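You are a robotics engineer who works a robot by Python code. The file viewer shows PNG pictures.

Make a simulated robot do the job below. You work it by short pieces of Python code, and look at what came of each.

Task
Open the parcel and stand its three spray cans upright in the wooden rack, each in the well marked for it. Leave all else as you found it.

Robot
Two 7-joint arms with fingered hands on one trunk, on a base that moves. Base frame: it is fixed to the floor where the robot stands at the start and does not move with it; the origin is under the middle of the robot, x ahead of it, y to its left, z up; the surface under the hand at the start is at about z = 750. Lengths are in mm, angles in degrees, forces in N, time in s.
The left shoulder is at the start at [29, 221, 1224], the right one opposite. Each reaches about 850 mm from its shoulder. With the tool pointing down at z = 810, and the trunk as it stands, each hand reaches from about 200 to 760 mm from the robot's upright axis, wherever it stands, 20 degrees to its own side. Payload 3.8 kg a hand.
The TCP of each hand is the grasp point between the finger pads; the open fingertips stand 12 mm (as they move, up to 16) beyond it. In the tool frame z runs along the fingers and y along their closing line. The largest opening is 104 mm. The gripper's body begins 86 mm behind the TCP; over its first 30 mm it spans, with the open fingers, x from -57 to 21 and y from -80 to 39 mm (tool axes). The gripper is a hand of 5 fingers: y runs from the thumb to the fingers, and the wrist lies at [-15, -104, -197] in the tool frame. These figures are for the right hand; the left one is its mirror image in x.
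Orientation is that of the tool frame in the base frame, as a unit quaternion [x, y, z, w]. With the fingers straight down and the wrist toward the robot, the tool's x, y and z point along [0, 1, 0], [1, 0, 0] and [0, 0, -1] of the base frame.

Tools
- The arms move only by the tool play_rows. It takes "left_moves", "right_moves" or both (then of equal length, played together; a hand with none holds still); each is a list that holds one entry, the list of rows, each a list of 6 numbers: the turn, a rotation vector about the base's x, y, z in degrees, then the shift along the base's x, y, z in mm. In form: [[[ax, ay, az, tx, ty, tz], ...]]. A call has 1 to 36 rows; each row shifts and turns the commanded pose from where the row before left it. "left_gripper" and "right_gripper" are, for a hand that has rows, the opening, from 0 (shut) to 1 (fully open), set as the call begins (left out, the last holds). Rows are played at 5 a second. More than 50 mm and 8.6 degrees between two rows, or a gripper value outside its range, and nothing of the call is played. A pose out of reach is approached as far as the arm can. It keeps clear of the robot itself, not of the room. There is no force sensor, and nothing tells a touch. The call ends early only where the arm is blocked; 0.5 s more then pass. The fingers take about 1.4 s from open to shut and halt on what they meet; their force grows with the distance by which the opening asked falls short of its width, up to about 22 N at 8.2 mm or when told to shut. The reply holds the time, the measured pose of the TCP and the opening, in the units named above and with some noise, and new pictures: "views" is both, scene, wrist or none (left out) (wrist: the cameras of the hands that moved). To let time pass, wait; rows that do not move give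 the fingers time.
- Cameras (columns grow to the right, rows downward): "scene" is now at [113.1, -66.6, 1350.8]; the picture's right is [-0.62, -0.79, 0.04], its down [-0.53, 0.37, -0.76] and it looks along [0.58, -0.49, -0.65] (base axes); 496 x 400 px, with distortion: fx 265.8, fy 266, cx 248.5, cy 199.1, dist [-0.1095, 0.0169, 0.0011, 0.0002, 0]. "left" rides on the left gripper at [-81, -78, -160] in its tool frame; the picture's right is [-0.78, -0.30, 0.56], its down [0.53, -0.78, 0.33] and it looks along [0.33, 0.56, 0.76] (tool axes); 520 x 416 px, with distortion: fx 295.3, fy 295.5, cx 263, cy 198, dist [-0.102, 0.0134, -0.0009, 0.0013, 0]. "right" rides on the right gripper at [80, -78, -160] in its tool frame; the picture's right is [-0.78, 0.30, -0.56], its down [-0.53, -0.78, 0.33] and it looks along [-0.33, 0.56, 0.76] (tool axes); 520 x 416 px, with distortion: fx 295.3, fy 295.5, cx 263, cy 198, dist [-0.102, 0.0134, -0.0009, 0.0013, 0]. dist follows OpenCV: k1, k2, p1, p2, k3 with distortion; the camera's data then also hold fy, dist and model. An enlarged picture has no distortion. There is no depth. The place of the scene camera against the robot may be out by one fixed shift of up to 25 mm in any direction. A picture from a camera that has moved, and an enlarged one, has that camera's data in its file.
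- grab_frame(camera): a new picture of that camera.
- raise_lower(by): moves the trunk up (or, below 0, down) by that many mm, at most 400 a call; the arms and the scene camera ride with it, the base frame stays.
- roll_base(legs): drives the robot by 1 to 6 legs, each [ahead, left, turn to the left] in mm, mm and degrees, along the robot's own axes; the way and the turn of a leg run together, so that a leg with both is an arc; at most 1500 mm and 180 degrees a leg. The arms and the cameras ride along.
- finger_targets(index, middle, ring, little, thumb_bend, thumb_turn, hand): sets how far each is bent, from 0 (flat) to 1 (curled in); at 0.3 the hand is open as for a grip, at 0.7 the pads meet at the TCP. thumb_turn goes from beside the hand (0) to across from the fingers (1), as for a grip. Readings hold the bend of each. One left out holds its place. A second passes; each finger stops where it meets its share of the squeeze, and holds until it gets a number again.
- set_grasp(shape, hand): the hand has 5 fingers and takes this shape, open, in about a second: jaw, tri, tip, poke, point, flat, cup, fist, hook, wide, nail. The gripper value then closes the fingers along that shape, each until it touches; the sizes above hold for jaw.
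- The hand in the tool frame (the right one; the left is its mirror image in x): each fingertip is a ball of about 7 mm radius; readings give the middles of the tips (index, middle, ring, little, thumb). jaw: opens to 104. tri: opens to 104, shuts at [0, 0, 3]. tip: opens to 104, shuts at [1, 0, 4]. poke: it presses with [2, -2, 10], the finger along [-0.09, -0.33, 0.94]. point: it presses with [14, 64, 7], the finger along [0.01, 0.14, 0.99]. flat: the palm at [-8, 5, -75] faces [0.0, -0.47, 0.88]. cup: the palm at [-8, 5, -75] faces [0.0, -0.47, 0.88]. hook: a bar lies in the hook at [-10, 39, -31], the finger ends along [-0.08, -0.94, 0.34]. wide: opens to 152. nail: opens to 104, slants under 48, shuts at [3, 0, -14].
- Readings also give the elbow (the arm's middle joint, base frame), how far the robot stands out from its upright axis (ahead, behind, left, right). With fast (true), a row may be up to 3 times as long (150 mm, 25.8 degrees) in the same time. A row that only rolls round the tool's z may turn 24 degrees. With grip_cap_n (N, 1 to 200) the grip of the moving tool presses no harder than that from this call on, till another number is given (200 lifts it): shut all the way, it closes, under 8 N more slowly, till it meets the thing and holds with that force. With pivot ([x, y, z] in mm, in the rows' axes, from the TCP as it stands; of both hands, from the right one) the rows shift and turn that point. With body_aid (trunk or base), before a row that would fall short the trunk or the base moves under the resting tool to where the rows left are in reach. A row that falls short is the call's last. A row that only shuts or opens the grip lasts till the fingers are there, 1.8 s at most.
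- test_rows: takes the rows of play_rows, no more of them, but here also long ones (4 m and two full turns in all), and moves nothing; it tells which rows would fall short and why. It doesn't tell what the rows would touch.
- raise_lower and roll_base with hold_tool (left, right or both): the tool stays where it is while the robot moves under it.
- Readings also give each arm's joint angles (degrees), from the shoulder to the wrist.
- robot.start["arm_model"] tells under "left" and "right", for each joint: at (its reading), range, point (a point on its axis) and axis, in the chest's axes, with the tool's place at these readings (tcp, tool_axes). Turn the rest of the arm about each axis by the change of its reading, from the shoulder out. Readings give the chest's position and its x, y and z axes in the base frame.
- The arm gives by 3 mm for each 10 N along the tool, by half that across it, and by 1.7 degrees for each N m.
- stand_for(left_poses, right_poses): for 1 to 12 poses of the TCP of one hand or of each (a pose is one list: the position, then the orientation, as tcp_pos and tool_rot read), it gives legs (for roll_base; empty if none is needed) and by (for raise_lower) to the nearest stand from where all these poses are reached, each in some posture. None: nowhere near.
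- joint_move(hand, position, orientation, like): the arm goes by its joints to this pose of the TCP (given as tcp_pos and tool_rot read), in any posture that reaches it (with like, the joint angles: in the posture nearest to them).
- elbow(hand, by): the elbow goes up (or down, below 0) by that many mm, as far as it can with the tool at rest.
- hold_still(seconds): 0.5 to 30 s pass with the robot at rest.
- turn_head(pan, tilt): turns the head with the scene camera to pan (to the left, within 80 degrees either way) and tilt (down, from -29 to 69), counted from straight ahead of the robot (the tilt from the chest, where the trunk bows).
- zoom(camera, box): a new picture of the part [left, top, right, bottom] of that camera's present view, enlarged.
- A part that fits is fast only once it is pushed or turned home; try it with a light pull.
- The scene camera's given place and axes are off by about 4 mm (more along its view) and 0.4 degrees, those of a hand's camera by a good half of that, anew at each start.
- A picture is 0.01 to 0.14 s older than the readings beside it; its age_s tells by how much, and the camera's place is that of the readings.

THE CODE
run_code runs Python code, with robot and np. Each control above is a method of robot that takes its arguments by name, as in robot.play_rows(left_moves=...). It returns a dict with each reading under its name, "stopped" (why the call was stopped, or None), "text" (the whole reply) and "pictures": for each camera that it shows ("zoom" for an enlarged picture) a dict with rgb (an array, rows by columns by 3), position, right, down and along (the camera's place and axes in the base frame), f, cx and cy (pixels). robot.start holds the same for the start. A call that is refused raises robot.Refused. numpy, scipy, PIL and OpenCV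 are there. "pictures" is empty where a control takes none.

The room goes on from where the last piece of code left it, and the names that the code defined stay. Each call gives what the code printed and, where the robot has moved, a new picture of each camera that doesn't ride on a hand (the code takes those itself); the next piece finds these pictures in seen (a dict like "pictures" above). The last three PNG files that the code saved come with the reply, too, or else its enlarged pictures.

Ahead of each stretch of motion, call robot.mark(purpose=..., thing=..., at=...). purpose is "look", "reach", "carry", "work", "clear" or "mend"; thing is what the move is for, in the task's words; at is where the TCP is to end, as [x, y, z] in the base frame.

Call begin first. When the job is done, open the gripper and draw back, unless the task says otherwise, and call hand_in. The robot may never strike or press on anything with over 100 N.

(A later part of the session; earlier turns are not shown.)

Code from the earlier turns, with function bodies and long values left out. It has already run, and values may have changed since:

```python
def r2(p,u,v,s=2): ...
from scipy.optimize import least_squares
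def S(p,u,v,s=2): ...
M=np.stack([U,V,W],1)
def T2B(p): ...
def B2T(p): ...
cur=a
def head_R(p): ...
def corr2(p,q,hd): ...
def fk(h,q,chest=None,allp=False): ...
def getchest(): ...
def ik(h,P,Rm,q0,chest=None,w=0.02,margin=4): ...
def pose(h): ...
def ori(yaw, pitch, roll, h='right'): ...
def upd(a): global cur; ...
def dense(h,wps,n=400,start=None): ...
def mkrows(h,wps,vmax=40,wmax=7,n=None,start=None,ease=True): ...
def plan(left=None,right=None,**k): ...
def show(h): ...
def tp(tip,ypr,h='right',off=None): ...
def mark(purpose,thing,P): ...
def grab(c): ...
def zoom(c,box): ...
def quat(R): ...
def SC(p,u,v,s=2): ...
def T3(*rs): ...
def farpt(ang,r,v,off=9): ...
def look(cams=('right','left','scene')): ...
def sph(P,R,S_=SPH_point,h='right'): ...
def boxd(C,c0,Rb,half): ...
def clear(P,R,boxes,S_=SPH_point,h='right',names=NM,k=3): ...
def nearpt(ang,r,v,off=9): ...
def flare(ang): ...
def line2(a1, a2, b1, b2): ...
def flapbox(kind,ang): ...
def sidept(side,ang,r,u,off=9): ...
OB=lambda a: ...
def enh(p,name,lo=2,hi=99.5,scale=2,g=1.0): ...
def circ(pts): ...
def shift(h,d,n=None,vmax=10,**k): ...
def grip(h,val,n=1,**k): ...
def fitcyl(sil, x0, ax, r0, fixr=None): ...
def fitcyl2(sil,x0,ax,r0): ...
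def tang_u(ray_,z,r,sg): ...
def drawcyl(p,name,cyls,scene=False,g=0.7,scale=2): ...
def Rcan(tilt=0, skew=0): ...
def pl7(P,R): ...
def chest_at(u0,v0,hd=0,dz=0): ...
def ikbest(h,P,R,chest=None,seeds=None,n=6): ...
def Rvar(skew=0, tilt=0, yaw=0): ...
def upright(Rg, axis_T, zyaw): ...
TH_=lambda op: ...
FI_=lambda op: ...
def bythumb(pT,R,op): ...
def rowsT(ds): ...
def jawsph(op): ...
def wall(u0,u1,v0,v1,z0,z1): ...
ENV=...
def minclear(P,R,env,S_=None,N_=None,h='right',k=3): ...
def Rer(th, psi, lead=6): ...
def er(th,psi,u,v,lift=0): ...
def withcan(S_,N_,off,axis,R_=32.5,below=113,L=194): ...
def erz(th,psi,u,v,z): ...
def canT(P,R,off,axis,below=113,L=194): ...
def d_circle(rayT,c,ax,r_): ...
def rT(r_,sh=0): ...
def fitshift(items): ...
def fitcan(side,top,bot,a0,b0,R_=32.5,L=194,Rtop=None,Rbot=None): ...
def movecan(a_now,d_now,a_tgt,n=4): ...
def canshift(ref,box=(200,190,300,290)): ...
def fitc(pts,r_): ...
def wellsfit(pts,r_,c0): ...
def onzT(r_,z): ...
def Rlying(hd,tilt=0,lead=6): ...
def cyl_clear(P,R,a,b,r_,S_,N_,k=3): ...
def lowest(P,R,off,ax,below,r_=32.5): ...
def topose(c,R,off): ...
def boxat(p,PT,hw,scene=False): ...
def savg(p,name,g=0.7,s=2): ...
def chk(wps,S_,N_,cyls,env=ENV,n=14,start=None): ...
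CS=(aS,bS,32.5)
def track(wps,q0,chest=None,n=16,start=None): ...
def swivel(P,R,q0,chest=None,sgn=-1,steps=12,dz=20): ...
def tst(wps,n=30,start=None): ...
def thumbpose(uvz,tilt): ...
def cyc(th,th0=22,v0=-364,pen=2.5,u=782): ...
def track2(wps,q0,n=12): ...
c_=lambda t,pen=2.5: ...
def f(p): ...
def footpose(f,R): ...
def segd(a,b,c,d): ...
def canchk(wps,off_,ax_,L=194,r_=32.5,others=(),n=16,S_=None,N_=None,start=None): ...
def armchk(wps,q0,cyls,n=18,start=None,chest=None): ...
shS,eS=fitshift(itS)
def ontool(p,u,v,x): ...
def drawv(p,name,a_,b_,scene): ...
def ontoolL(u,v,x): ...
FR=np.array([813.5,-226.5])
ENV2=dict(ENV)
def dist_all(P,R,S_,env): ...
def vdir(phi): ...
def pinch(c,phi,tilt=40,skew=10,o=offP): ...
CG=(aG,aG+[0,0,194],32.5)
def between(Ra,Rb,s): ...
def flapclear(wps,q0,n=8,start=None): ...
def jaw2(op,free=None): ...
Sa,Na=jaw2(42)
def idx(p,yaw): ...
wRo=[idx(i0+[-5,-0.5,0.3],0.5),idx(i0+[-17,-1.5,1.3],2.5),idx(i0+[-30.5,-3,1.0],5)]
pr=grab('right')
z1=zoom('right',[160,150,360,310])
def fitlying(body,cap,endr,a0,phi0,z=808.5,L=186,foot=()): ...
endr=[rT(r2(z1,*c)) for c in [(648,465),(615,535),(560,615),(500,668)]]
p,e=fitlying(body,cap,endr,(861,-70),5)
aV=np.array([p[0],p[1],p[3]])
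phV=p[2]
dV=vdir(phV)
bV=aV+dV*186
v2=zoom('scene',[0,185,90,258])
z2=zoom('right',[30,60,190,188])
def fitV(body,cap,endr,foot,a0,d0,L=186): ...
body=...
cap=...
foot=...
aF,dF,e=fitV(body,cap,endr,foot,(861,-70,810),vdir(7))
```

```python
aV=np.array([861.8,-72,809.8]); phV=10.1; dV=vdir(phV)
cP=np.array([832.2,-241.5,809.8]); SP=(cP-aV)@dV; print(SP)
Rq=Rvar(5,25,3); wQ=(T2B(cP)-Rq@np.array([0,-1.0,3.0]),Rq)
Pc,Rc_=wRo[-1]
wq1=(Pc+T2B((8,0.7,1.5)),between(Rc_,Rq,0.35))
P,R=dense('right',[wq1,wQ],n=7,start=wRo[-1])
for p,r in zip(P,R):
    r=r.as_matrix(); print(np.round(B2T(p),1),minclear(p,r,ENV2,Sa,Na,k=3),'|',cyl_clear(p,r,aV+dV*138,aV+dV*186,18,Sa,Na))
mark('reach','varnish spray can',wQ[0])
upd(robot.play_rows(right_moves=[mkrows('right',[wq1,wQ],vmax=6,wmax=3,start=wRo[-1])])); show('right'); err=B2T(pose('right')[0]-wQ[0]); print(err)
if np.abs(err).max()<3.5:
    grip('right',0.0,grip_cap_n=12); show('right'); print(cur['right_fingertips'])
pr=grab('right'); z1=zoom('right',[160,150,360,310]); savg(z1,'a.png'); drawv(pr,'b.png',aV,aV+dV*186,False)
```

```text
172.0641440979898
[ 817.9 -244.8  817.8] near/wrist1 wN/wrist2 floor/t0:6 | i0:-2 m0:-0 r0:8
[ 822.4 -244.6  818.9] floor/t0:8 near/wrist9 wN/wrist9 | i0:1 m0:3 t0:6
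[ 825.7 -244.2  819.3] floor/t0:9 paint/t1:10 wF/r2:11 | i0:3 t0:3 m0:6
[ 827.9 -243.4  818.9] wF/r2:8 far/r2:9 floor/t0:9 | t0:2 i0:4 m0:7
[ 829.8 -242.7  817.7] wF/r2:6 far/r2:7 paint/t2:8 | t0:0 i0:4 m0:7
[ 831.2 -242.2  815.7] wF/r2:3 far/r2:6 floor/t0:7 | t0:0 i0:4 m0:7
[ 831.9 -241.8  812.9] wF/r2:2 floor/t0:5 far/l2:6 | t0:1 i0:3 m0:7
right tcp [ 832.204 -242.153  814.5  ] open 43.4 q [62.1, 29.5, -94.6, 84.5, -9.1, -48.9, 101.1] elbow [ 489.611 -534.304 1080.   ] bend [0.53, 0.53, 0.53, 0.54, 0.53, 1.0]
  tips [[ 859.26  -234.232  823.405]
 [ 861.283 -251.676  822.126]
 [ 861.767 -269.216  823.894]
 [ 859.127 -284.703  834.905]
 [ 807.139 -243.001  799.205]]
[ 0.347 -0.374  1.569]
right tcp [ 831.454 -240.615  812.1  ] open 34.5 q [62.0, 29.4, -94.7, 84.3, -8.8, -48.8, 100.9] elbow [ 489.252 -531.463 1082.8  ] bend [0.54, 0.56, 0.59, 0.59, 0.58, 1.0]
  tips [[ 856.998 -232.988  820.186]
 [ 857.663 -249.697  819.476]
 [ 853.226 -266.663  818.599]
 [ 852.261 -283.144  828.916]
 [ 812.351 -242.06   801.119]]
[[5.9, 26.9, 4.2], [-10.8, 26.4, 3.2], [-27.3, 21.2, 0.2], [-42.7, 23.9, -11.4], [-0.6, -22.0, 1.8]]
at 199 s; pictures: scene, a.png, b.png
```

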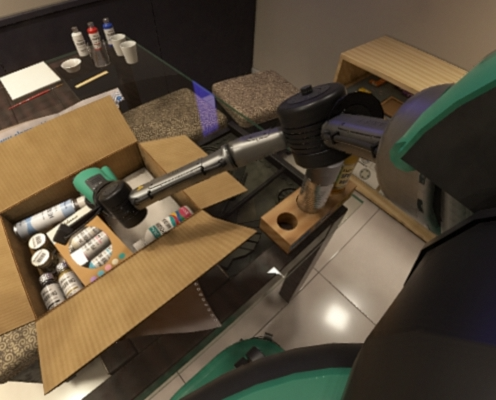

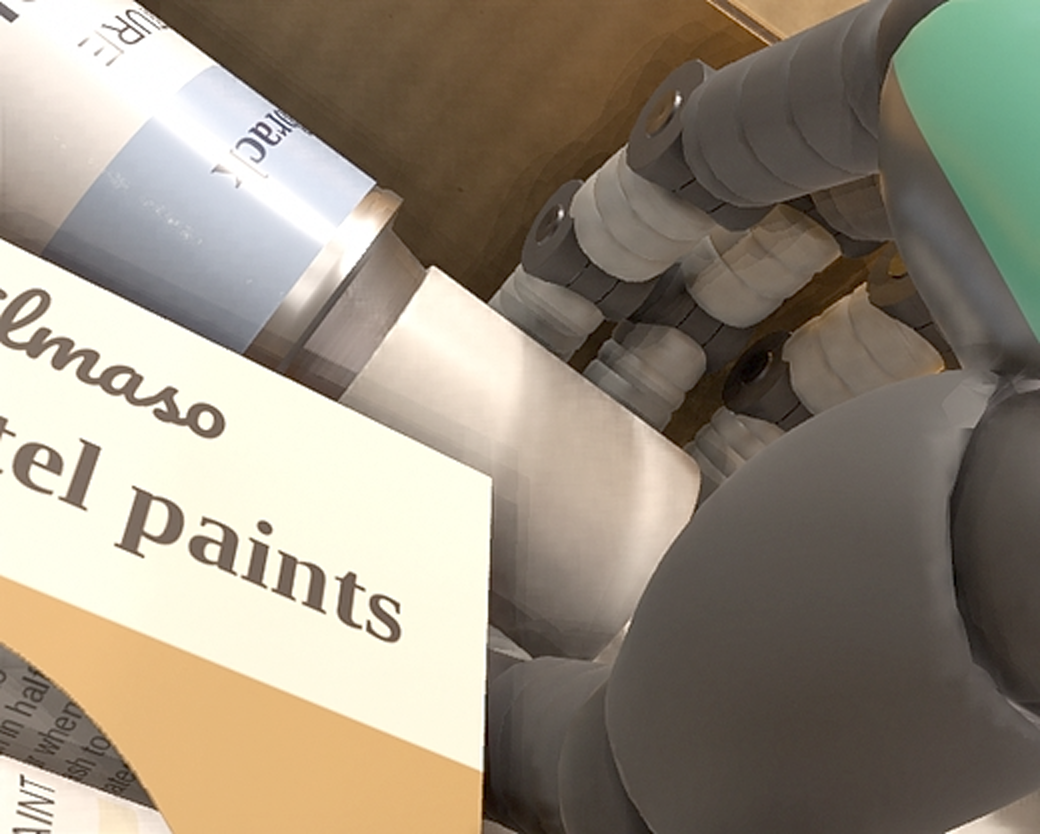

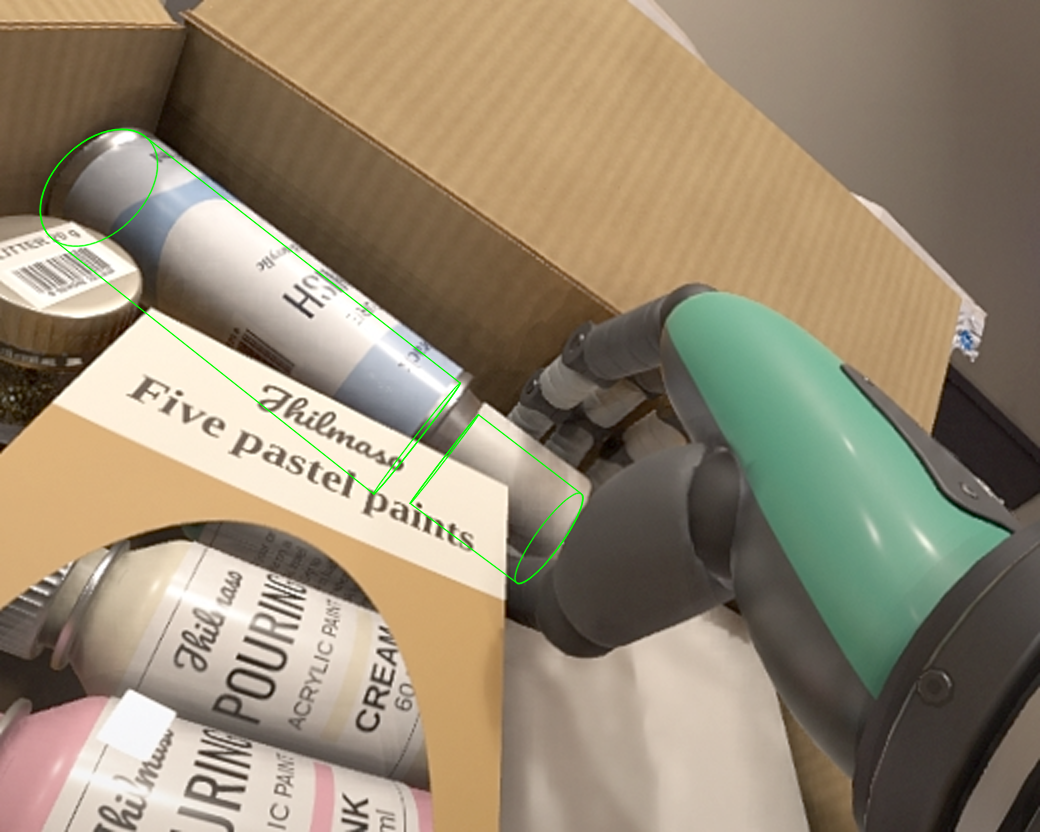

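```python
c0=np.array([835.5,-241,810.5]); SP=172; ph0=8.8
oP=wQ[1].T@(T2B(c0)-wQ[0])
def dragpose(c,phi,tl): R=Rvar(5,tl,3-(phi-ph0)); return (T2B(c)-R@oP,R)
way=[((839.5,-258,812),7.3,25),((834,-305,812.5),9.5,24),((811,-336,812),17,22),((782,-347,810.5),27,21)]
Sp,Np=jaw2(36); okk=True
for c,phi,tl in way:
    c=np.array(c,float); d_=vdir(phi); ft=c-d_*SP; rel=np.r_[FR,0]-ft; cc=abs(rel[0]*d_[1]-rel[1]*d_[0])-22.5
    print(np.round(c),phi,'foot',np.round(ft),'corner',round(cc,1),'wall',round(885-ft[0]-22.5*np.cos(np.radians(phi)),1),'|',minclear(*dragpose(c,phi,tl),{k:v for k,v in ENV2.items() if k!='floor'},Sp,Np))
wDr=[dragpose(np.array(c,float),phi,tl) for c,phi,tl in way]
rows=mkrows('right',wDr,vmax=11,wmax=3,start=wQ); print(len(rows),robot.test_rows(right_moves=[rows])['text'][:60])
flapclear(wDr,cur['right_joint angles'],n=5)
```

```text
[ 840. -258.  812.] 7.3 foot [861. -87. 812.] corner 7.3 wall 1.3 | wF/r2:-1 far/l2:2 paint/t3:25
[ 834. -305.  812.] 9.5 foot [ 862. -135.  812.] corner 10.7 wall 0.4 | wF/m2:5 far/l2:8 wR/edge34
[ 811. -336.  812.] 17 foot [ 861. -172.  812.] corner 7.1 wall 2.2 | wR/l2:3 R/l2:4 wF/i2:28
[ 782. -347.  810.] 27 foot [ 860. -194.  810.] corner 4.1 wall 4.9 | wR/l2:-9 R/l2:-7 near/wrist26
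14 every row is in reach
right fingertips at the last pose, as 
[ 831. -241.  812.] [ 62.  30. -95.  84.  -9. -49. 101.] elbow [ 489. -533. 1079.] near flap 87.0 cans 130
[ 836. -283.  815.] [ 63.  36. -95.  87.  -8. -44. 100.] elbow [ 480. -561. 1090.] near flap 94.0 cans 124
[ 822. -321.  815.] [ 63.  41. -95.  91.  -7. -48. 101.] elbow [ 466. -584. 1096.] near flap 92.0 cans 117
[ 799. -339.  814.] [ 61.  43. -94.  97.  -5. -57. 103.] elbow [ 456. -594. 1095.] near flap 87.0 cans 113
[ 778. -347.  813.] [ 59.  43. -93. 100.  -5. -66. 106.] elbow [ 453. -593. 1089.] near flap 81.0 cans 112
at 199 s; pictures: scene
```

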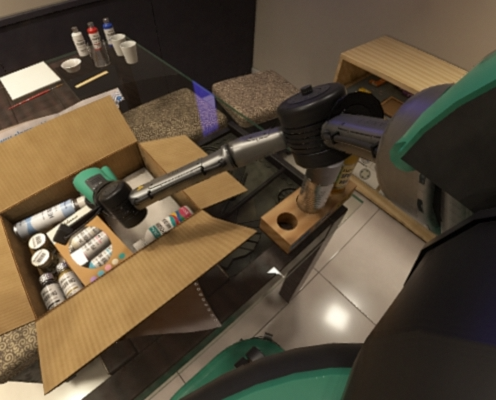

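```python
way=[((838,-258,812),7.8,25),((833,-300,812.5),9.8,25),((815,-326,812),15.8,25),((792,-336,810.5),24,25)]
for c,phi,tl in way:
    c=np.array(c,float); d_=vdir(phi); ft=c-d_*SP; rel=np.r_[FR,0]-ft; cc=abs(rel[0]*d_[1]-rel[1]*d_[0])-22.5
    print(np.round(c),phi,'foot',np.round(ft),'corner',round(cc,1),'|',minclear(*dragpose(c,phi,tl),{k:v for k,v in ENV2.items() if k!='floor'},Sp,Np))
wDr=[dragpose(np.array(c,float),phi,tl) for c,phi,tl in way]
mark('work','varnish spray can',wDr[-1][0])
upd(robot.play_rows(right_moves=[mkrows('right',wDr,vmax=11,wmax=3,start=wQ)])); show('right'); print(B2T(pose('right')[0]-wDr[-1][0]),cur['right_fingertips'])
aV=ft.copy(); aV[2]=809.5; dV=d_
pr=grab('right'); drawv(pr,'a.png',aV,aV+dV*186,False)
v2=zoom('scene',[40,150,170,255]); drawv(v2,'b.png',aV,aV+dV*186,True)
```

```text
[ 838. -258.  812.] 7.8 foot [861. -88. 812.] corner 6.0 | wF/r2:1 far/l2:4 paint/t3:24
[ 833. -300.  812.] 9.8 foot [ 862. -131.  812.] corner 9.2 | wF/m2:7 far/l2:10 wN/wrist33
[ 815. -326.  812.] 15.8 foot [ 862. -160.  812.] corner 6.0 | wR/l2:14 R/l2:15 near/wrist25
[ 792. -336.  810.] 24 foot [ 862. -179.  810.] corner 2.4 | wR/l2:0 R/l2:1 near/wrist15
right tcp [ 787.359 -334.357  812.8  ] open 33.6 q [58.0, 41.4, -93.5, 98.4, -10.7, -64.7, 107.3] elbow [ 457.769 -587.095 1081.6  ] bend [0.54, 0.57, 0.6, 0.6, 0.59, 1.0]
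  tips [[ 814.055 -333.793  820.741]
 [ 808.91  -350.315  819.698]
 [ 801.432 -365.248  819.319]
 [ 795.539 -379.88   830.52 ]
 [ 771.083 -330.077  802.458]]
[-0.922  1.44  -0.131] [[5.9, 26.9, 4.2], [-11.3, 25.1, 3.0], [-27.3, 21.2, 0.2], [-41.8, 23.5, -12.4], [0.5, -19.6, 2.4]]
at 202 s; pictures: scene, a.png, b.png
```

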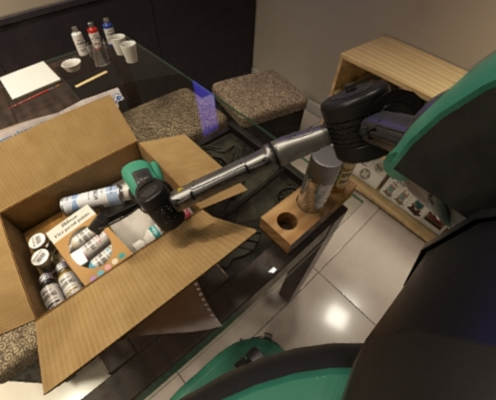

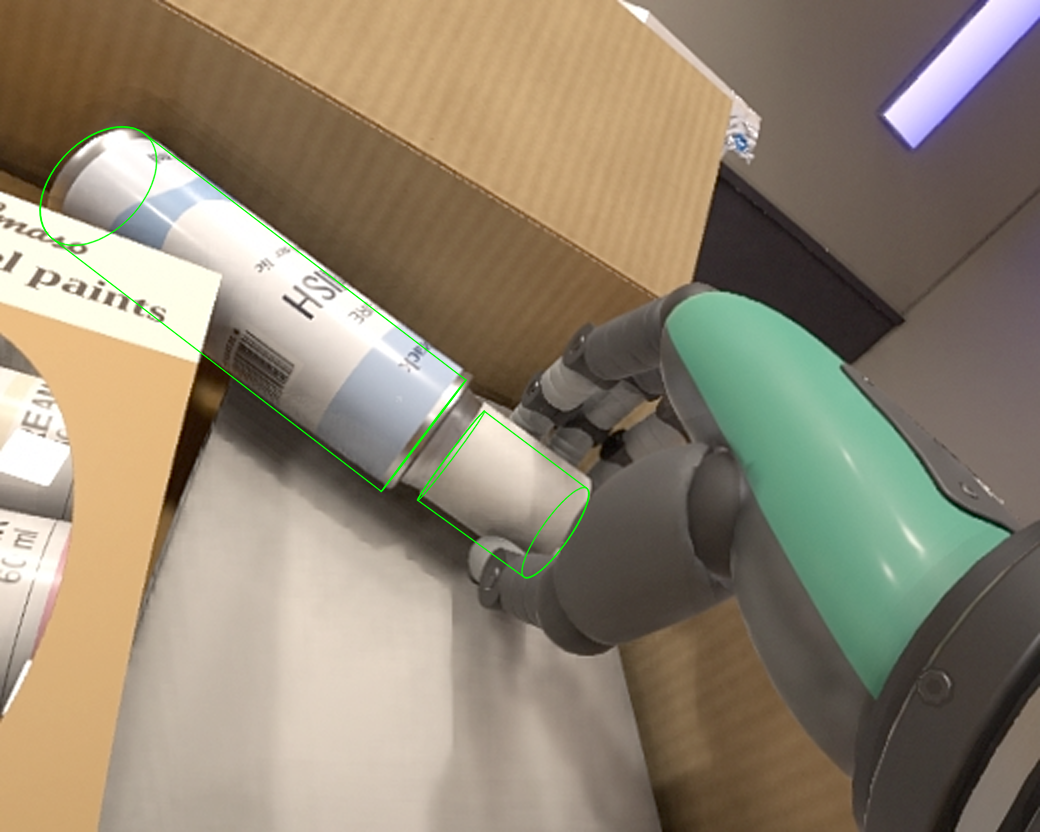

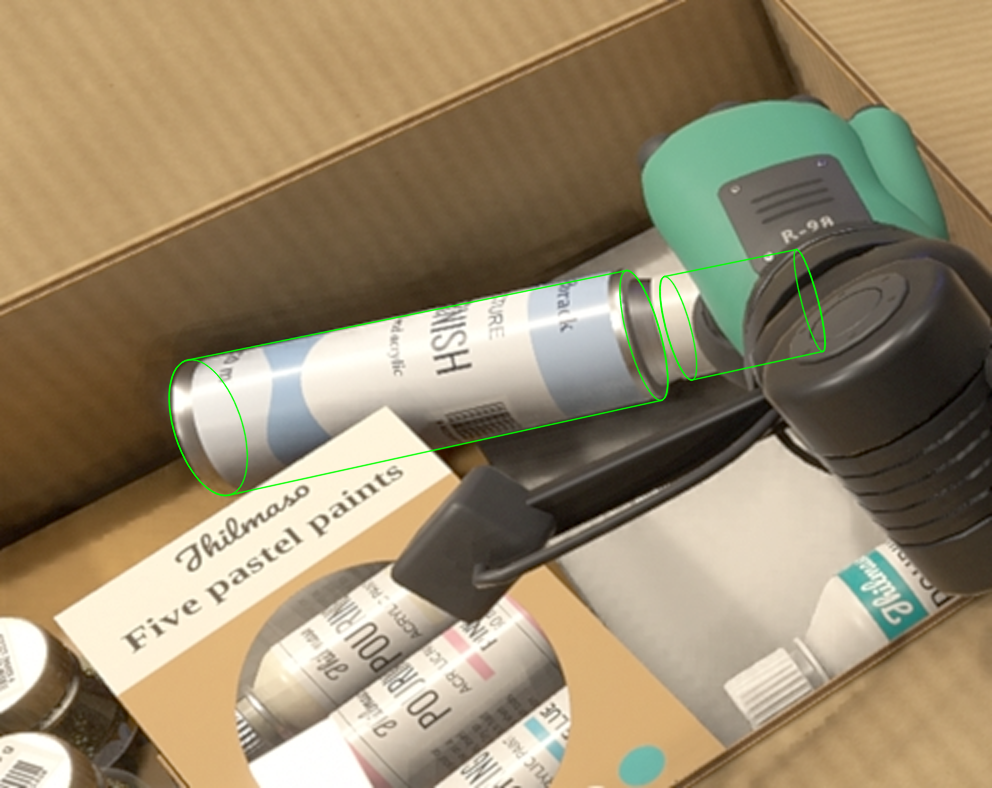

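```python
aV=np.array([862,-178.5,809.3]); phV=24; dV=vdir(phV)
ENV2['floor']=(np.array([752,-233,767.5]),np.eye(3),np.array([132,164,19.]))
res=[]
for op in (52,56):
  Sg,Ng=jaw2(op)
  for sg in (90,95,100):
    for tl in (0,4,8):
      for sk in (3,8):
        R=Rvar(sk,tl,-phV); best=None
        for dy in np.arange(0,5,1.):
          for dz in np.arange(-14,0,1.):
            P=T2B(aV+dV*sg)-R@np.array([0,dy,dz])
            D_=dist_all(P,R,Sg,{k:ENV2[k] for k in ('wF','far','paint','floor')})
            C,r=sph(P,R,Sg); t=(C-aV)@dV; rad=(np.linalg.norm(C-aV-np.outer(t,dV),axis=1)-r-22.5)[t<192].min()
            if min(D_['wF'].min(),D_['far'].min())>1.5 and D_['paint'].min()>1 and D_['floor'].min()>1.5 and rad>1.5:
                if best is None or dz<best[0]: best=(float(dz),op,sg,tl,sk,float(dy),round(float(D_['wF'].min()),1),round(float(D_['paint'].min()),1),round(float(rad),1))
        if best: res.append(best)
res.sort()
for r_ in res[:16]: print(r_)
```

```text
(-8.0, 52, 95, 4, 3, 2.0, 2.1, 7.5, 2.0)
(-8.0, 52, 95, 4, 8, 1.0, 1.7, 9.9, 3.1)
(-8.0, 52, 100, 0, 3, 1.0, 2.3, 13.7, 3.0)
(-8.0, 52, 100, 4, 3, 0.0, 2.3, 12.7, 4.0)
(-8.0, 52, 100, 4, 8, 0.0, 2.8, 14.7, 4.1)
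(-8.0, 56, 90, 4, 8, 4.0, 1.8, 3.5, 2.1)
(-8.0, 56, 95, 0, 3, 4.0, 2.4, 7.5, 2.0)
(-8.0, 56, 95, 4, 3, 2.0, 1.5, 6.8, 4.0)
(-8.0, 56, 95, 4, 8, 2.0, 2.0, 8.7, 4.1)
(-8.0, 56, 100, 0, 3, 1.0, 1.7, 13.1, 5.0)
(-8.0, 56, 100, 4, 3, 0.0, 1.8, 12.0, 6.0)
(-8.0, 56, 100, 4, 8, 0.0, 2.3, 14.0, 6.1)
(-7.0, 52, 95, 0, 8, 2.0, 1.7, 10.3, 2.0)
(-7.0, 52, 100, 0, 8, 0.0, 1.9, 15.6, 4.0)
(-7.0, 56, 95, 0, 8, 3.0, 2.0, 8.9, 3.0)
(-7.0, 56, 100, 0, 8, 1.0, 2.2, 14.2, 5.0)
at 202 s; pictures: none, as the robot has not moved
```

```python
Sg,Ng=jaw2(54)
def vgrip(sg,tl,sk,yaw,o): R=Rvar(sk,tl,yaw); return (T2B(aV+dV*sg)-R@np.array(o,float),R)
wG=[vgrip(150,16,5,-17,(0,2,1)),vgrip(120,7,5,-22,(0,1,-3)),vgrip(96,3,5,-phV,(0,2,-8))]
P,R=dense('right',wG,n=9,start=wDr[-1]); 
for p,r in zip(P,R):
    r=r.as_matrix(); print(np.round(B2T(p),1),minclear(p,r,ENV2,Sg,Ng,k=3),'|',cyl_clear(p,r,aV,aV+dV*132,22.5,Sg,Ng,k=2),cyl_clear(p,r,aV+dV*138,aV+dV*186,18,Sg,Ng,k=2))
rows=[[0,0,0,0,0,0]]+mkrows('right',wG,vmax=12,wmax=3.5,start=wDr[-1])
mark('reach','varnish spray can',wG[-1][0])
upd(robot.play_rows(right_moves=[rows],right_gripper=0.525,grip_cap_n=200)); show('right'); err=B2T(pose('right')[0]-wG[-1][0]); print(err,cur['right_fingertips'])
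pr=grab('right'); drawv(pr,'a.png',aV,aV+dV*186,False)
```

```text
[ 788.3 -335.8  812.9] wR/l2:-0 R/l2:0 floor/t0:2 | i0:23 i1:27 i0:6 m0:9
[ 791.2 -330.1  812. ] floor/t0:2 wR/l2:4 R/l2:5 | i0:18 i1:22 i0:6 m0:9
[ 794.4 -323.7  811. ] floor/t0:3 wR/l2:9 R/l2:10 | i0:12 i1:18 i0:6 m0:9
[ 797.9 -316.9  810. ] floor/t0:3 wR/l2:15 R/l2:16 | i0:6 i1:15 i0:7 m0:9
[ 801.6 -309.8  809. ] floor/t0:4 wR/l2:20 R/l2:23 | i0:3 i1:13 i0:7 m0:9
[ 805.5 -302.4  808.2] floor/t0:5 wF/i2:21 wR/l2:26 | i0:3 t0:8 m0:9 r0:10
[ 809.9 -293.6  807.1] floor/t0:5 wF/i2:16 far/i3:28 | i0:4 m0:6 m0:10 r0:10
[ 815.2 -281.9  805.1] floor/t0:5 wF/i2:10 far/i3:22 | i0:5 m0:6 l0:10 r0:10
[ 821.8 -264.9  801.2] wF/i2:2 floor/t0:2 paint/t2:9 | r0:5 i0:5 l0:8 r0:15
right tcp [ 822.472 -263.68   800.5  ] open 54.4 q [62.7, 21.2, -85.1, 75.5, 21.6, -69.7, 94.4] elbow [ 506.522 -493.946 1078.9  ] bend [0.49, 0.49, 0.49, 0.49, 0.5, 1.0]
  tips [[ 855.846 -271.636  799.362]
 [ 849.955 -287.209  797.786]
 [ 842.89  -303.303  799.098]
 [ 838.886 -317.783  810.911]
 [ 791.109 -249.347  795.533]]
[ 0.679  1.241 -0.737] [[6.1, 33.6, 3.5], [-10.6, 34.5, 3.7], [-28.0, 34.7, 0.9], [-41.8, 37.6, -12.0], [0.0, -34.7, 3.1]]
at 206 s; pictures: scene, a.png
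```

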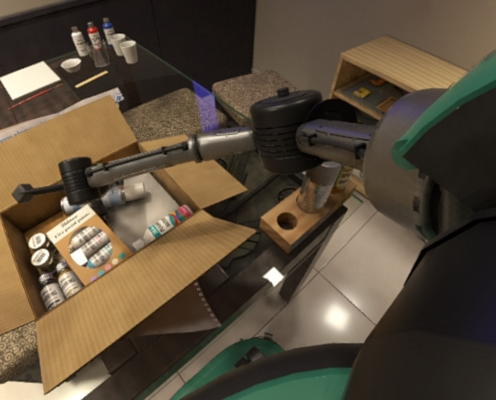

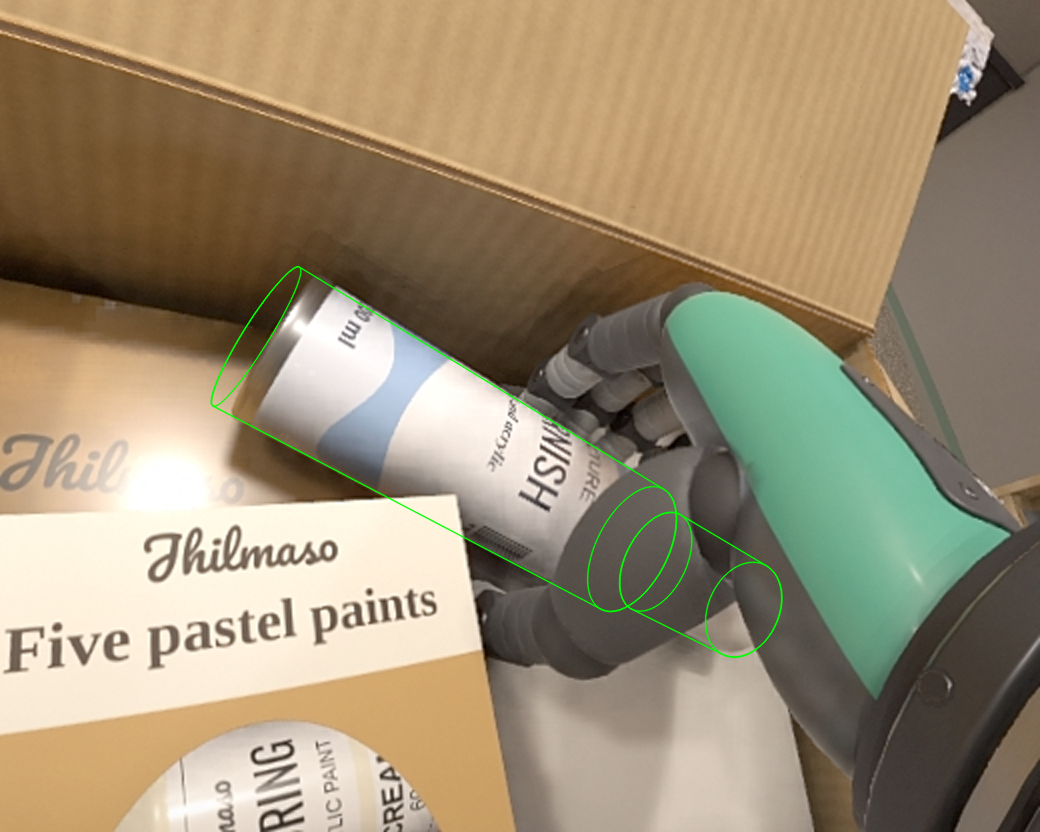

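```python
grip('right',0.0); show('right'); print(cur['right_fingertips'])
Pg,Rg=pose('right')
mark('carry','varnish spray can',Pg+np.array([0,0,20]))
upd(robot.play_rows(right_moves=rowsT([(0,0,1.5),(0,0,1.5),(0,0,0),(0,0,3),(-0.3,-0.7,5),(-0.3,-0.7,5),(-0.3,-0.7,4)]),right_gripper=0.0))
show('right'); print(cur['right_fingertips'])
pr=grab('right'); drawv(pr,'a.png',aV+dV*5+[0,0,20],aV+dV*191+[0,0,20],False)
v2=zoom('scene',[40,150,170,255]); drawv(v2,'b.png',aV+dV*5+[0,0,20],aV+dV*191+[0,0,20],True)
```

```text
right tcp [ 821.203 -263.383  799.9  ] open 31.9 q [62.6, 21.2, -85.3, 75.6, 21.4, -69.6, 94.4] elbow [ 504.149 -493.824 1079.6  ] bend [0.59, 0.6, 0.6, 0.6, 0.56, 1.0]
  tips [[ 843.624 -267.027  797.277]
 [ 835.75  -281.933  796.718]
 [ 829.808 -296.657  798.141]
 [ 822.907 -312.253  808.984]
 [ 800.008 -252.9    796.058]]
[[5.4, 21.8, 4.3], [-11.4, 20.6, 3.4], [-27.1, 21.2, 0.7], [-43.2, 21.8, -11.5], [0.8, -23.8, 2.6]]
right tcp [ 819.787 -265.997  820.3  ] open 30.2 q [63.7, 22.9, -84.0, 79.1, 22.5, -72.2, 93.3] elbow [ 506.349 -501.318 1084.7  ] bend [0.59, 0.6, 0.6, 0.6, 0.56, 1.0]
  tips [[ 842.361 -270.499  817.946]
 [ 834.335 -284.548  817.118]
 [ 828.392 -299.272  818.541]
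 [ 822.125 -314.956  830.94 ]
 [ 798.371 -256.743  816.575]]
[[4.7, 22.3, 4.0], [-11.4, 20.6, 3.4], [-27.1, 21.2, 0.7], [-42.9, 22.5, -13.0], [-0.4, -23.5, 2.4]]
at 209 s; pictures: scene, a.png, b.png
```

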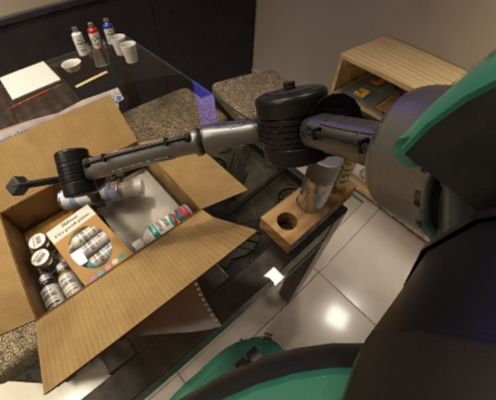

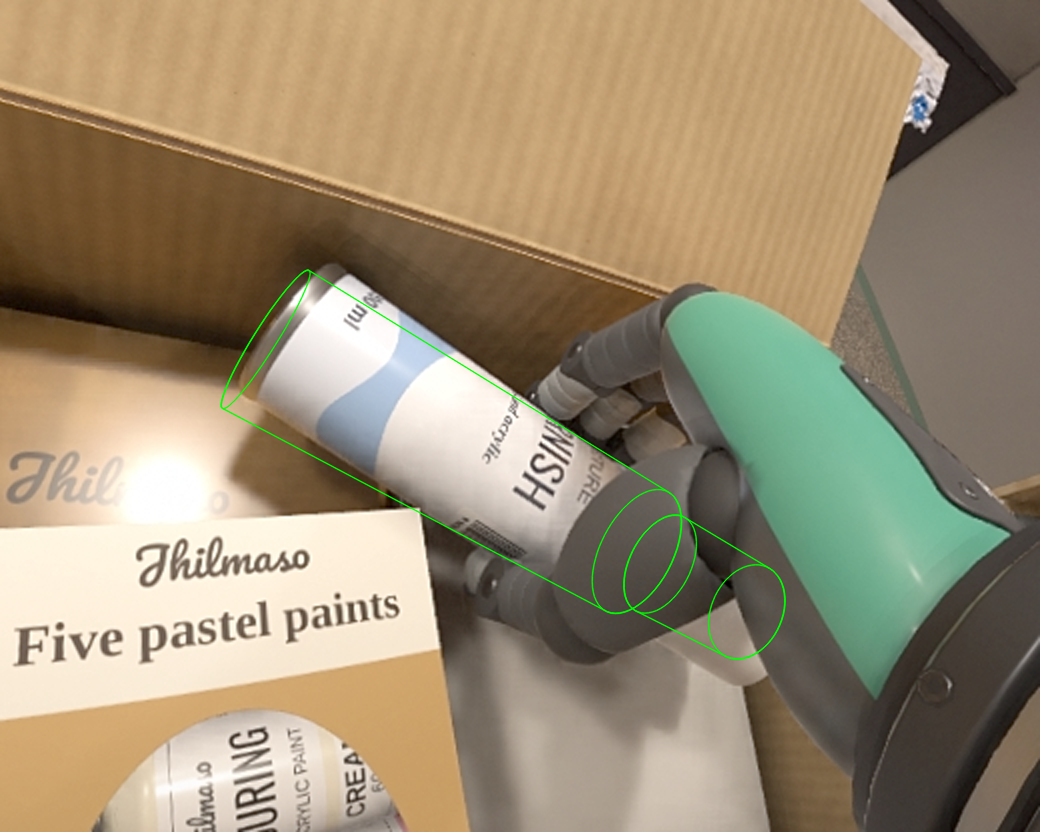

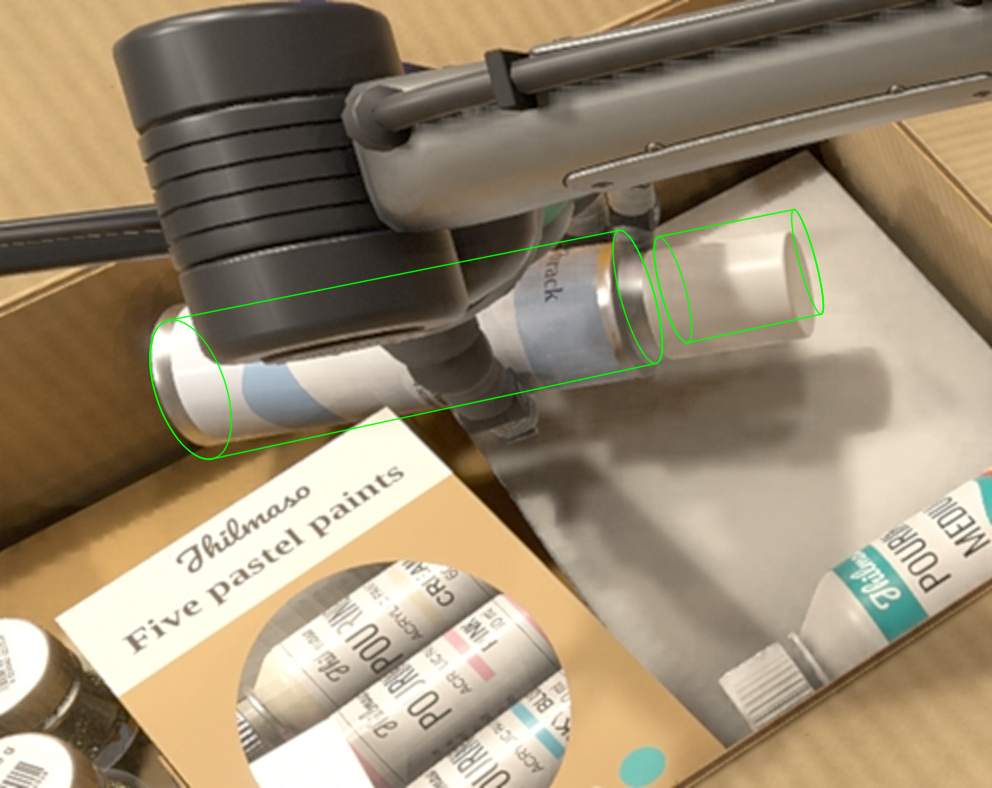

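```python
body=[rT(r2(pr,*c)) for c in [(345,272),(520,392),(258,412),(420,505)]]+[rT(SC(v2,*c),shS) for c in [(215,445),(600,380),(180,305),(590,243)]]
cap=[rT(r2(pr,*c)) for c in [(662,645),(740,685)]]+[rT(SC(v2,*c),shS) for c in [(680,255),(785,232),(690,358),(800,338)]]
endr=[rT(SC(v2,*c),shS) for c in [(800,250),(815,310)]]+[rT(r2(pr,765,680))]
foot=[rT(r2(pr,*c)) for c in [(240,385),(275,315),(325,263)]]+[rT(SC(v2,*c),shS) for c in [(150,350),(165,405),(195,443)]]
aF,dF,e=fitV(body,cap,endr,foot,aV+dV*5+[0,0,20],dV,L=184); print(aF,dF,e)
P1,R1=pose('right'); offV=R1.T@(T2B(aF)-P1); axV=R1.T@T2B(dF); print(offV,axV)
Sc,Nc=jaw2(31)
def vplace(f,zy): R=upright(R1,dF,zy); return (T2B(f)-R@offV,R)
for zy in (-65,-55,-45):
    w=vplace((506,-549.5,757),zy); print(zy,np.round(B2T(w[0])),minclear(*w,ENV,Sc,Nc,k=4),'| shut',cyl_clear(*w,*CS,Sc,Nc,k=2),'| open',cyl_clear(*w,*CS,Sg,Ng,k=2))
    C,r=sph(*w,Sc); print('   cam',np.round(C[-1]),'wrist',np.round(C[-2]))
    for e_,m,q in ikbest('right',*w,n=6)[:3]: print('      ',e_,m,np.round(q),np.round(fk('right',q,None,True)[2][3]@M))
print(cur['robot x, y, heading'],B2T(np.array(cur['chest position'])))
```

```text
[ 862.485 -185.263  833.048] [-0.477 -0.879 -0.005] [ 0.6  1.9  0.1 -2.6  0.9 -0.7 -0.9  0.2 -0.7 -2.7 -3.3 -0.7  1.2  0.2
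 -0.6  0.3  2.4 -1.2 -0.6  0.   0.2 -0.4  0.9]
[91.818  7.086 -4.794] [-0.993 -0.081 -0.081]
-65 [ 512. -560.  848.] rack/i2:33 near/edge40 table/cam45 R/i2:63 | shut t0:19 t1:34 | open t0:18 t1:34
   cam [ 365. -446.  788.] wrist [ 337. -428.  888.]
       0.1 20.0 [ -24.   63.  -46.  124.  111.   88. -150.] [ 210. -664. 1079.]
       0.2 15.0 [ -51.    9.   -2.  124. -104.  -37.   27.] [  43. -461. 1035.]
       0.3 15.0 [ -51.   14.   -3.  124. -101.  -41.   25.] [  47. -481. 1037.]
-55 [ 513. -559.  848.] rack/i2:33 near/l4:45 table/cam58 R/i2:69 | shut t0:16 t1:29 | open t0:13 t1:27
   cam [ 349. -472.  788.] wrist [ 318. -459.  888.]
       0.1 20.0 [ -18.   72.  -57.  124.  108.   86. -143.] [ 236. -685. 1113.]
       0.1 12.0 [ -54.   -2.    9.  124.   36.   19. -117.] [  32. -410. 1044.]
       0.1 12.0 [ -54.   -2.    9.  124.   36.   19. -117.] [  32. -410. 1044.]
-45 [ 515. -558.  848.] rack/i2:33 near/l4:47 table/cam68 R/i1:73 | shut t0:15 t1:24 | open t0:8 t1:20
   cam [ 338. -500.  788.] wrist [ 305. -493.  888.]
       0.0 21.0 [ -13.   79.  -65.  123.  102.   82. -136.] [ 252. -696. 1142.]
       0.1 11.0 [-55.  -0.  14. 123.  -5.  19. -74.] [  27. -419. 1049.]
       0.1 10.0 [-56.   4.  13. 123.  10.  19. -87.] [  25. -440. 1054.]
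[157.0, -260.3, -19.3] [ 223.921 -193.145 1226.4  ]
at 209 s; pictures: none, as the robot has not moved
```

```python
ZY=-50
wF=vplace((506,-549,826),ZY); Rf=wF[1]
wC=[(P1+T2B((-8,-8,60)),between(R1,Rf,0.04)),(T2B((775,-330,975)),between(R1,Rf,0.35)),(T2B((700,-450,1035)),between(R1,Rf,0.7)),(T2B((580,-540,1035)),between(R1,Rf,0.97)),vplace((508,-546,890),ZY),wF]
ENV3=dict(ENV2)
_E=ENV; ENV=ENV3
canchk(wC,offV,axV,L=186,r_=22.5,others=[CS],n=22,S_=Sc,N_=Nc)
ENV=_E
kw=plan(right=wC,vmax=34,wmax=6); print(len(kw['right_moves'][0]),robot.test_rows(**kw)['text'][:300])
wE_=vplace((506,-549.5,757),ZY)
print(tst(wC+[wE_,(wE_[0]+Rf@np.array([0,0,-50.]),Rf)],n=36))
armchk(wC+[wE_],cur['right_joint angles'],[CS,CG],n=16)
```

```text
[ 820. -266.  820.] foot [ 862. -185.  833.] can wF 3 [351] | hand wF/i2:9 ['wrist347']
[ 815. -270.  861.] foot [ 856. -188.  870.] can wF 10 [345] | hand far/i2:20 ['wrist352']
[ 810. -277.  890.] foot [ 848. -193.  894.] can far 26 [337] | hand far/i1:40 ['wrist358']
[ 804. -285.  913.] foot [ 837. -199.  909.] can far 43 [329] | hand far/i1:61 ['wrist363']
[ 797. -295.  932.] foot [ 826. -208.  920.] can far 59 [319] | hand far/i1:80 ['wrist365']
[ 790. -306.  949.] foot [ 814. -220.  929.] can far 74 [308] | hand far/i1:98 ['wrist363']
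[ 782. -319.  965.] foot [ 802. -234.  936.] can paint 87 [297] | hand wR/t0:113 ['wrist359']
[ 773. -333.  978.] foot [ 788. -250.  941.] can paint 97 [285] | hand wR/t0:115 ['t1:344']
[ 763. -351.  992.] foot [ 775. -271.  947.] can paint 112 [270] | hand R/t0:119 ['t0:325']
[ 752. -371. 1006.] foot [ 760. -296.  954.] can wR 112 [253] | hand R/t0:127 ['t0:303']
[ 740. -394. 1019.] foot [ 745. -324.  959.] can wR 97 [235] | hand R/t0:139 ['t0:280']
[ 726. -417. 1028.] foot [ 727. -353.  962.] can R 88 [215] | hand near/cam130 ['t0:256']
[ 710. -439. 1034.] foot [ 709. -381.  962.] can R 85 [194] | hand near/cam113 ['t1:232']
[ 691. -459. 1035.] foot [ 687. -409.  957.] can wR 87 [173] | hand near/cam91 ['t1:205']
[ 667. -481. 1035.] foot [ 662. -440.  953.] can near 90 [153] | hand near/cam68 ['t1:175']
[ 640. -505. 1035.] foot [ 633. -472.  949.] can near 88 [126] | hand near/cam52 ['t1:144']
[ 611. -525. 1035.] foot [ 603. -501.  946.] can near 91 [96] | hand near/cam53 ['t1:116']
[ 581. -540. 1035.] foot [ 573. -525.  944.] can near 100 [68] | hand near/cam74 ['t1:98']
[ 547. -549. 1021.] foot [ 539. -537.  930.] can near 99 [43] | hand near/cam100 ['t0:73']
[ 519. -555.  991.] foot [ 511. -545.  899.] can rack 100 [31] | hand near/i4:77 ['t0:41']
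[ 515. -556.  958.] foot [ 506. -547.  867.] can rack 68 [29] | hand near/i4:55 ['t0:19']
[ 514. -558.  917.] foot [ 506. -549.  826.] can rack 27 [27] | hand near/i4:46 ['t0:16']
24 right hand would fall short: row 16, 17, 18, 19, 20, 21 (row 16: joint 4 at its end (1 is at the shoulder); short by 12.0 mm and 2.0 degrees; another posture of the arm reaches the last pose; with body_aid the robot looks for a place from which the rows are in reach)
right fingertips at the last pos
right hand would fall short: row 21, 22, 23, 24, 25, 26, 27, 28 (row 21: joint 4 at its end (1 is at the shoulder); short by 13.0 mm and 2.0 degrees; another posture of the arm reaches the last pose; with body_aid the robot looks for a place from which the rows are in reach)
[ 820. -266.  820.] [ 64.  23. -84.  79.  22. -72.  93.] 0.0 elbow [ 507. -502. 1085.] wrist [ 702. -248. 1010.] [153, 224]
[ 812. -273.  878.] [ 68.  27. -83.  88.  25. -80.  89.] 0.0 elbow [ 512. -519. 1108.] wrist [ 693. -248. 1065.] [160, 223]
[ 803. -285.  914.] [ 72.  28. -85.  94.  25. -86.  83.] 0.0 elbow [ 516. -527. 1127.] wrist [ 679. -242. 1095.] [172, 230]
[ 793. -301.  942.] [ 76.  30. -87.  99.  24. -91.  77.] 0.0 elbow [ 518. -537. 1144.] wrist [ 662. -242. 1114.] [182, 235]
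[ 781. -321.  966.] [ 79.  33. -90. 105.  23. -94.  71.] 0.0 elbow [ 516. -549. 1159.] wrist [ 643. -247. 1126.] [191, 237]
[ 767. -344.  987.] [ 83.  37. -93. 111.  21. -97.  64.] 0.0 elbow [ 509. -566. 1173.] wrist [ 621. -259. 1133.] [199, 239]
[ 751. -374. 1008.] [ 86.  43. -97. 119.  18. -98.  57.] 0.0 elbow [ 495. -591. 1188.] wrist [ 596. -281. 1139.] [209, 239]
[ 731. -409. 1025.] [  89.   50. -101.  127.   13.  -98.   50.] 0.0 elbow [ 472. -619. 1201.] wrist [ 567. -310. 1140.] [216, 239]
[ 707. -442. 1035.] [  91.   58. -106.  135.    6.  -97.   43.] 0.0 elbow [ 440. -648. 1207.] wrist [ 533. -341. 1132.] [216, 242]
[ 675. -474. 1035.] [  91.   68. -112.  143.   -5.  -94.   36.] 0.0 elbow [ 395. -676. 1206.] wrist [ 492. -374. 1116.] [210, 242]
[ 634. -509. 1035.] [ 112.   64. -146.  143.  -16. -100.   42.] 21.0 elbow [ 407. -669. 1244.] wrist [ 463. -395. 1070.] [204, 254]
[ 589. -537. 1035.] [  94.   83. -146.  143.  -52.  -93.   31.] 30.4 elbow [ 315. -702. 1199.] wrist [ 404. -443. 1016.] [174, 228]
[ 538. -551. 1014.] [  79.   97. -146.  143.  -74.  -85.   35.] 26.2 elbow [ 238. -706. 1205.] wrist [ 337. -476.  990.] [198, 252]
[ 515. -556.  965.] [  73.   97. -146.  143.  -74.  -85.   37.] 8.3 elbow [ 236. -706. 1208.] wrist [ 310. -476.  984.] [216, 265]
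[ 514. -558.  906.] [  69.   84. -146.  136.  -67.  -93.   41.] 0.0 elbow [ 294. -703. 1182.] wrist [ 310. -475.  945.] [196, 235]
[ 514. -559.  848.] [  60.   71. -143.  124.  -62. -101.   48.] 0.0 elbow [ 345. -684. 1141.] wrist [ 310. -476.  888.] [164, 196]
at 209 s; pictures: scene
```

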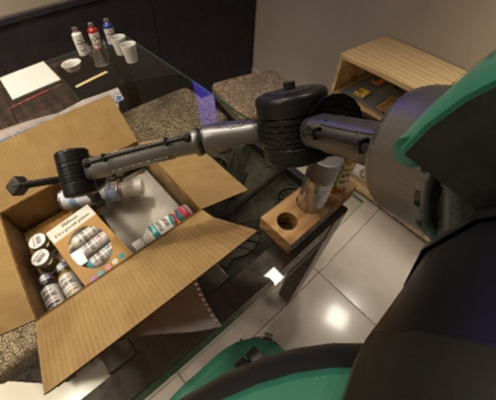

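```python
UP=140; dzv=np.array([0,0,UP])
w1=(P1+T2B((-8,-8,22)),R1)
wC=[(T2B((780,-330,1000)),between(R1,Rf,0.33)),(T2B((705,-455,1030)),between(R1,Rf,0.7)),(T2B((585,-545,1025)),between(R1,Rf,0.97)),vplace((508,-547,885),ZY),wF]
st=(w1[0]+dzv,R1)
ENV=ENV3; canchk(wC,offV,axV,L=186,r_=22.5,others=[CS],n=16,S_=Sc,N_=Nc,start=st); ENV=_E
print(tst([w1]+[(p-dzv,r) for p,r in wC+[wE_,(wE_[0]+Rf@np.array([0,0,-50.]),Rf)]],n=36))
cp,cR=getchest(); armchk(wC+[wE_],cur['right_joint angles'],[CS,CG],n=14,start=st,chest=(cp+dzv,cR))
print(cur['trunk travel left (down, up)'])
```

```text
[ 812. -274.  982.] foot [ 854. -193.  995.] can far 96 [340] | hand far/i1:107 ['heel388']
[ 807. -283.  986.] foot [ 844. -199.  988.] can far 98 [331] | hand far/i1:114 ['heel389']
[ 800. -296.  990.] foot [ 830. -209.  981.] can far 102 [320] | hand far/i1:122 ['l0:385']
[ 791. -311.  994.] foot [ 816. -224.  975.] can far 107 [306] | hand far/i1:132 ['l0:375']
[ 781. -328.  999.] foot [ 800. -243.  968.] can far 112 [292] | hand wR/t0:137 ['t0:357']
[ 770. -349. 1006.] foot [ 783. -268.  964.] can far 121 [275] | hand R/t0:133 ['t0:333']
[ 757. -376. 1014.] foot [ 765. -300.  962.] can wR 115 [254] | hand R/t0:135 ['t0:305']
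[ 741. -405. 1023.] foot [ 745. -337.  961.] can wR 93 [230] | hand near/cam143 ['t0:273']
[ 722. -435. 1028.] foot [ 721. -375.  959.] can R 81 [203] | hand near/cam119 ['t1:240']
[ 698. -462. 1030.] foot [ 695. -411.  953.] can R 83 [176] | hand near/cam90 ['t1:206']
[ 667. -492. 1029.] foot [ 661. -452.  946.] can near 88 [147] | hand near/cam59 ['t1:165']
[ 629. -521. 1028.] foot [ 622. -494.  940.] can near 88 [108] | hand near/cam41 ['t1:123']
[ 590. -543. 1025.] foot [ 581. -528.  935.] can near 99 [70] | hand near/cam64 ['t1:91']
[ 541. -553. 1007.] foot [ 533. -542.  916.] can near 101 [37] | hand near/i4:97 ['t0:57']
[ 516. -556.  969.] foot [ 507. -547.  878.] can rack 79 [28] | hand near/i4:63 ['t0:24']
[ 514. -558.  917.] foot [ 506. -549.  826.] can rack 27 [27] | hand near/i4:46 ['t0:16']
every row is in reach
[ 812. -274.  982.] [ 65.  26. -83.  85.  24. -75.  93.] 0.0 elbow [ 505. -518. 1233.] wrist [ 694. -256. 1172.] [271, 315]
[ 805. -286.  987.] [ 67.  27. -87.  87.  21. -79.  88.] 0.0 elbow [ 508. -518. 1240.] wrist [ 682. -248. 1170.] [278, 321]
[ 795. -303.  992.] [ 69.  28. -91.  91.  18. -82.  83.] 0.0 elbow [ 509. -524. 1248.] wrist [ 666. -247. 1166.] [283, 323]
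[ 784. -324.  998.] [ 71.  30. -96.  95.  14. -86.  78.] 0.0 elbow [ 508. -535. 1255.] wrist [ 646. -252. 1159.] [287, 324]
[ 770. -350. 1006.] [  73.   33. -101.  100.   10.  -88.   73.] 0.0 elbow [ 504. -550. 1264.] wrist [ 623. -265. 1152.] [289, 324]
[ 753. -384. 1017.] [  75.   39. -106.  107.    5.  -90.   67.] 0.0 elbow [ 493. -574. 1276.] wrist [ 596. -290. 1146.] [287, 325]
[ 731. -422. 1026.] [  77.   45. -112.  114.   -2.  -92.   62.] 0.0 elbow [ 476. -601. 1288.] wrist [ 564. -322. 1138.] [278, 321]
[ 703. -457. 1030.] [  79.   51. -120.  120.  -12.  -92.   57.] 0.0 elbow [ 455. -626. 1296.] wrist [ 526. -356. 1122.] [261, 310]
[ 664. -494. 1029.] [  79.   59. -129.  125.  -24.  -93.   52.] 0.0 elbow [ 424. -652. 1302.] wrist [ 477. -395. 1103.] [235, 292]
[ 616. -530. 1027.] [  79.   67. -139.  129.  -40.  -93.   48.] 0.0 elbow [ 385. -675. 1308.] wrist [ 419. -438. 1082.] [213, 274]
[ 562. -550. 1018.] [  74.   72. -146.  129.  -54.  -96.   46.] 0.0 elbow [ 355. -686. 1305.] wrist [ 360. -465. 1061.] [213, 270]
[ 516. -556.  975.] [  62.   65. -146.  121.  -58. -105.   50.] 0.0 elbow [ 367. -672. 1271.] wrist [ 312. -473. 1014.] [213, 260]
[ 514. -558.  911.] [  52.   55. -142.  106.  -53. -107.   58.] 0.0 elbow [ 384. -643. 1225.] wrist [ 310. -475.  951.] [185, 233]
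[ 514. -559.  848.] [  43.   46. -137.   90.  -48. -105.   65.] 0.0 elbow [ 384. -609. 1180.] wrist [ 310. -476.  888.] [168, 219]
[-297.0, 159.0]
at 209 s; pictures: scene
```

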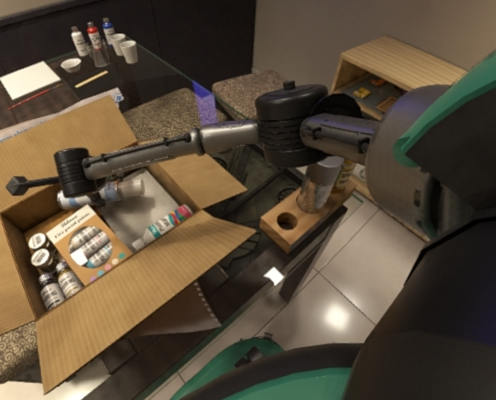

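```python
wC=[(T2B((780,-330,1003)),between(R1,Rf,0.33)),(T2B((705,-460,1040)),between(R1,Rf,0.7)),(T2B((585,-550,1035)),between(R1,Rf,0.97)),vplace((508,-546,888),ZY),wF]
mark('carry','varnish spray can',wF[0])
upd(robot.play_rows(**plan(right=[w1],n=2)))
upd(robot.raise_lower(by=UP)); show('right')
kw=plan(right=wC,vmax=34,wmax=6); t=robot.test_rows(**kw)['text']; print(t[:200])
if t.startswith('every') and cur['right_opening']>25 and B2T(pose('right')[0])[2]>965:
    upd(robot.play_rows(**kw)); show('right'); print(cur['right_fingertips'],B2T(pose('right')[0]-wF[0]))
ps=grab('scene'); ph=grab('right')
g1=zoom('scene',boxat(ps,(506,-560,850),50,True)); savg(g1,'a.png'); savg(ph,'b.png')
```

```text
right tcp [ 812.025 -273.483  981.3  ] open 23.4 q [38.1, 13.5, -47.8, 78.9, 0.8, -76.7, 69.3] elbow [ 437.441 -461.877 1153.8  ] bend [0.64, 0.69, 0.66, 0.63, 0.61, 1.0]
  tips [[ 828.706 -274.394  979.667]
 [ 818.955 -287.149  980.065]
 [ 813.107 -304.454  980.322]
 [ 811.723 -320.328  991.811]
 [ 800.456 -270.816  980.162]]
every row is in reach
right fingertips at the last pose, as now bent (base frame): [[317.0, -694.0, 911.0], [314.0, -694.0, 928.0], [317.0, -692.0, 945.0], [319.0, -680.0, 960.0], [291.0, -701.0, 922.
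at 212 s; pictures: scene, a.png, b.png
```

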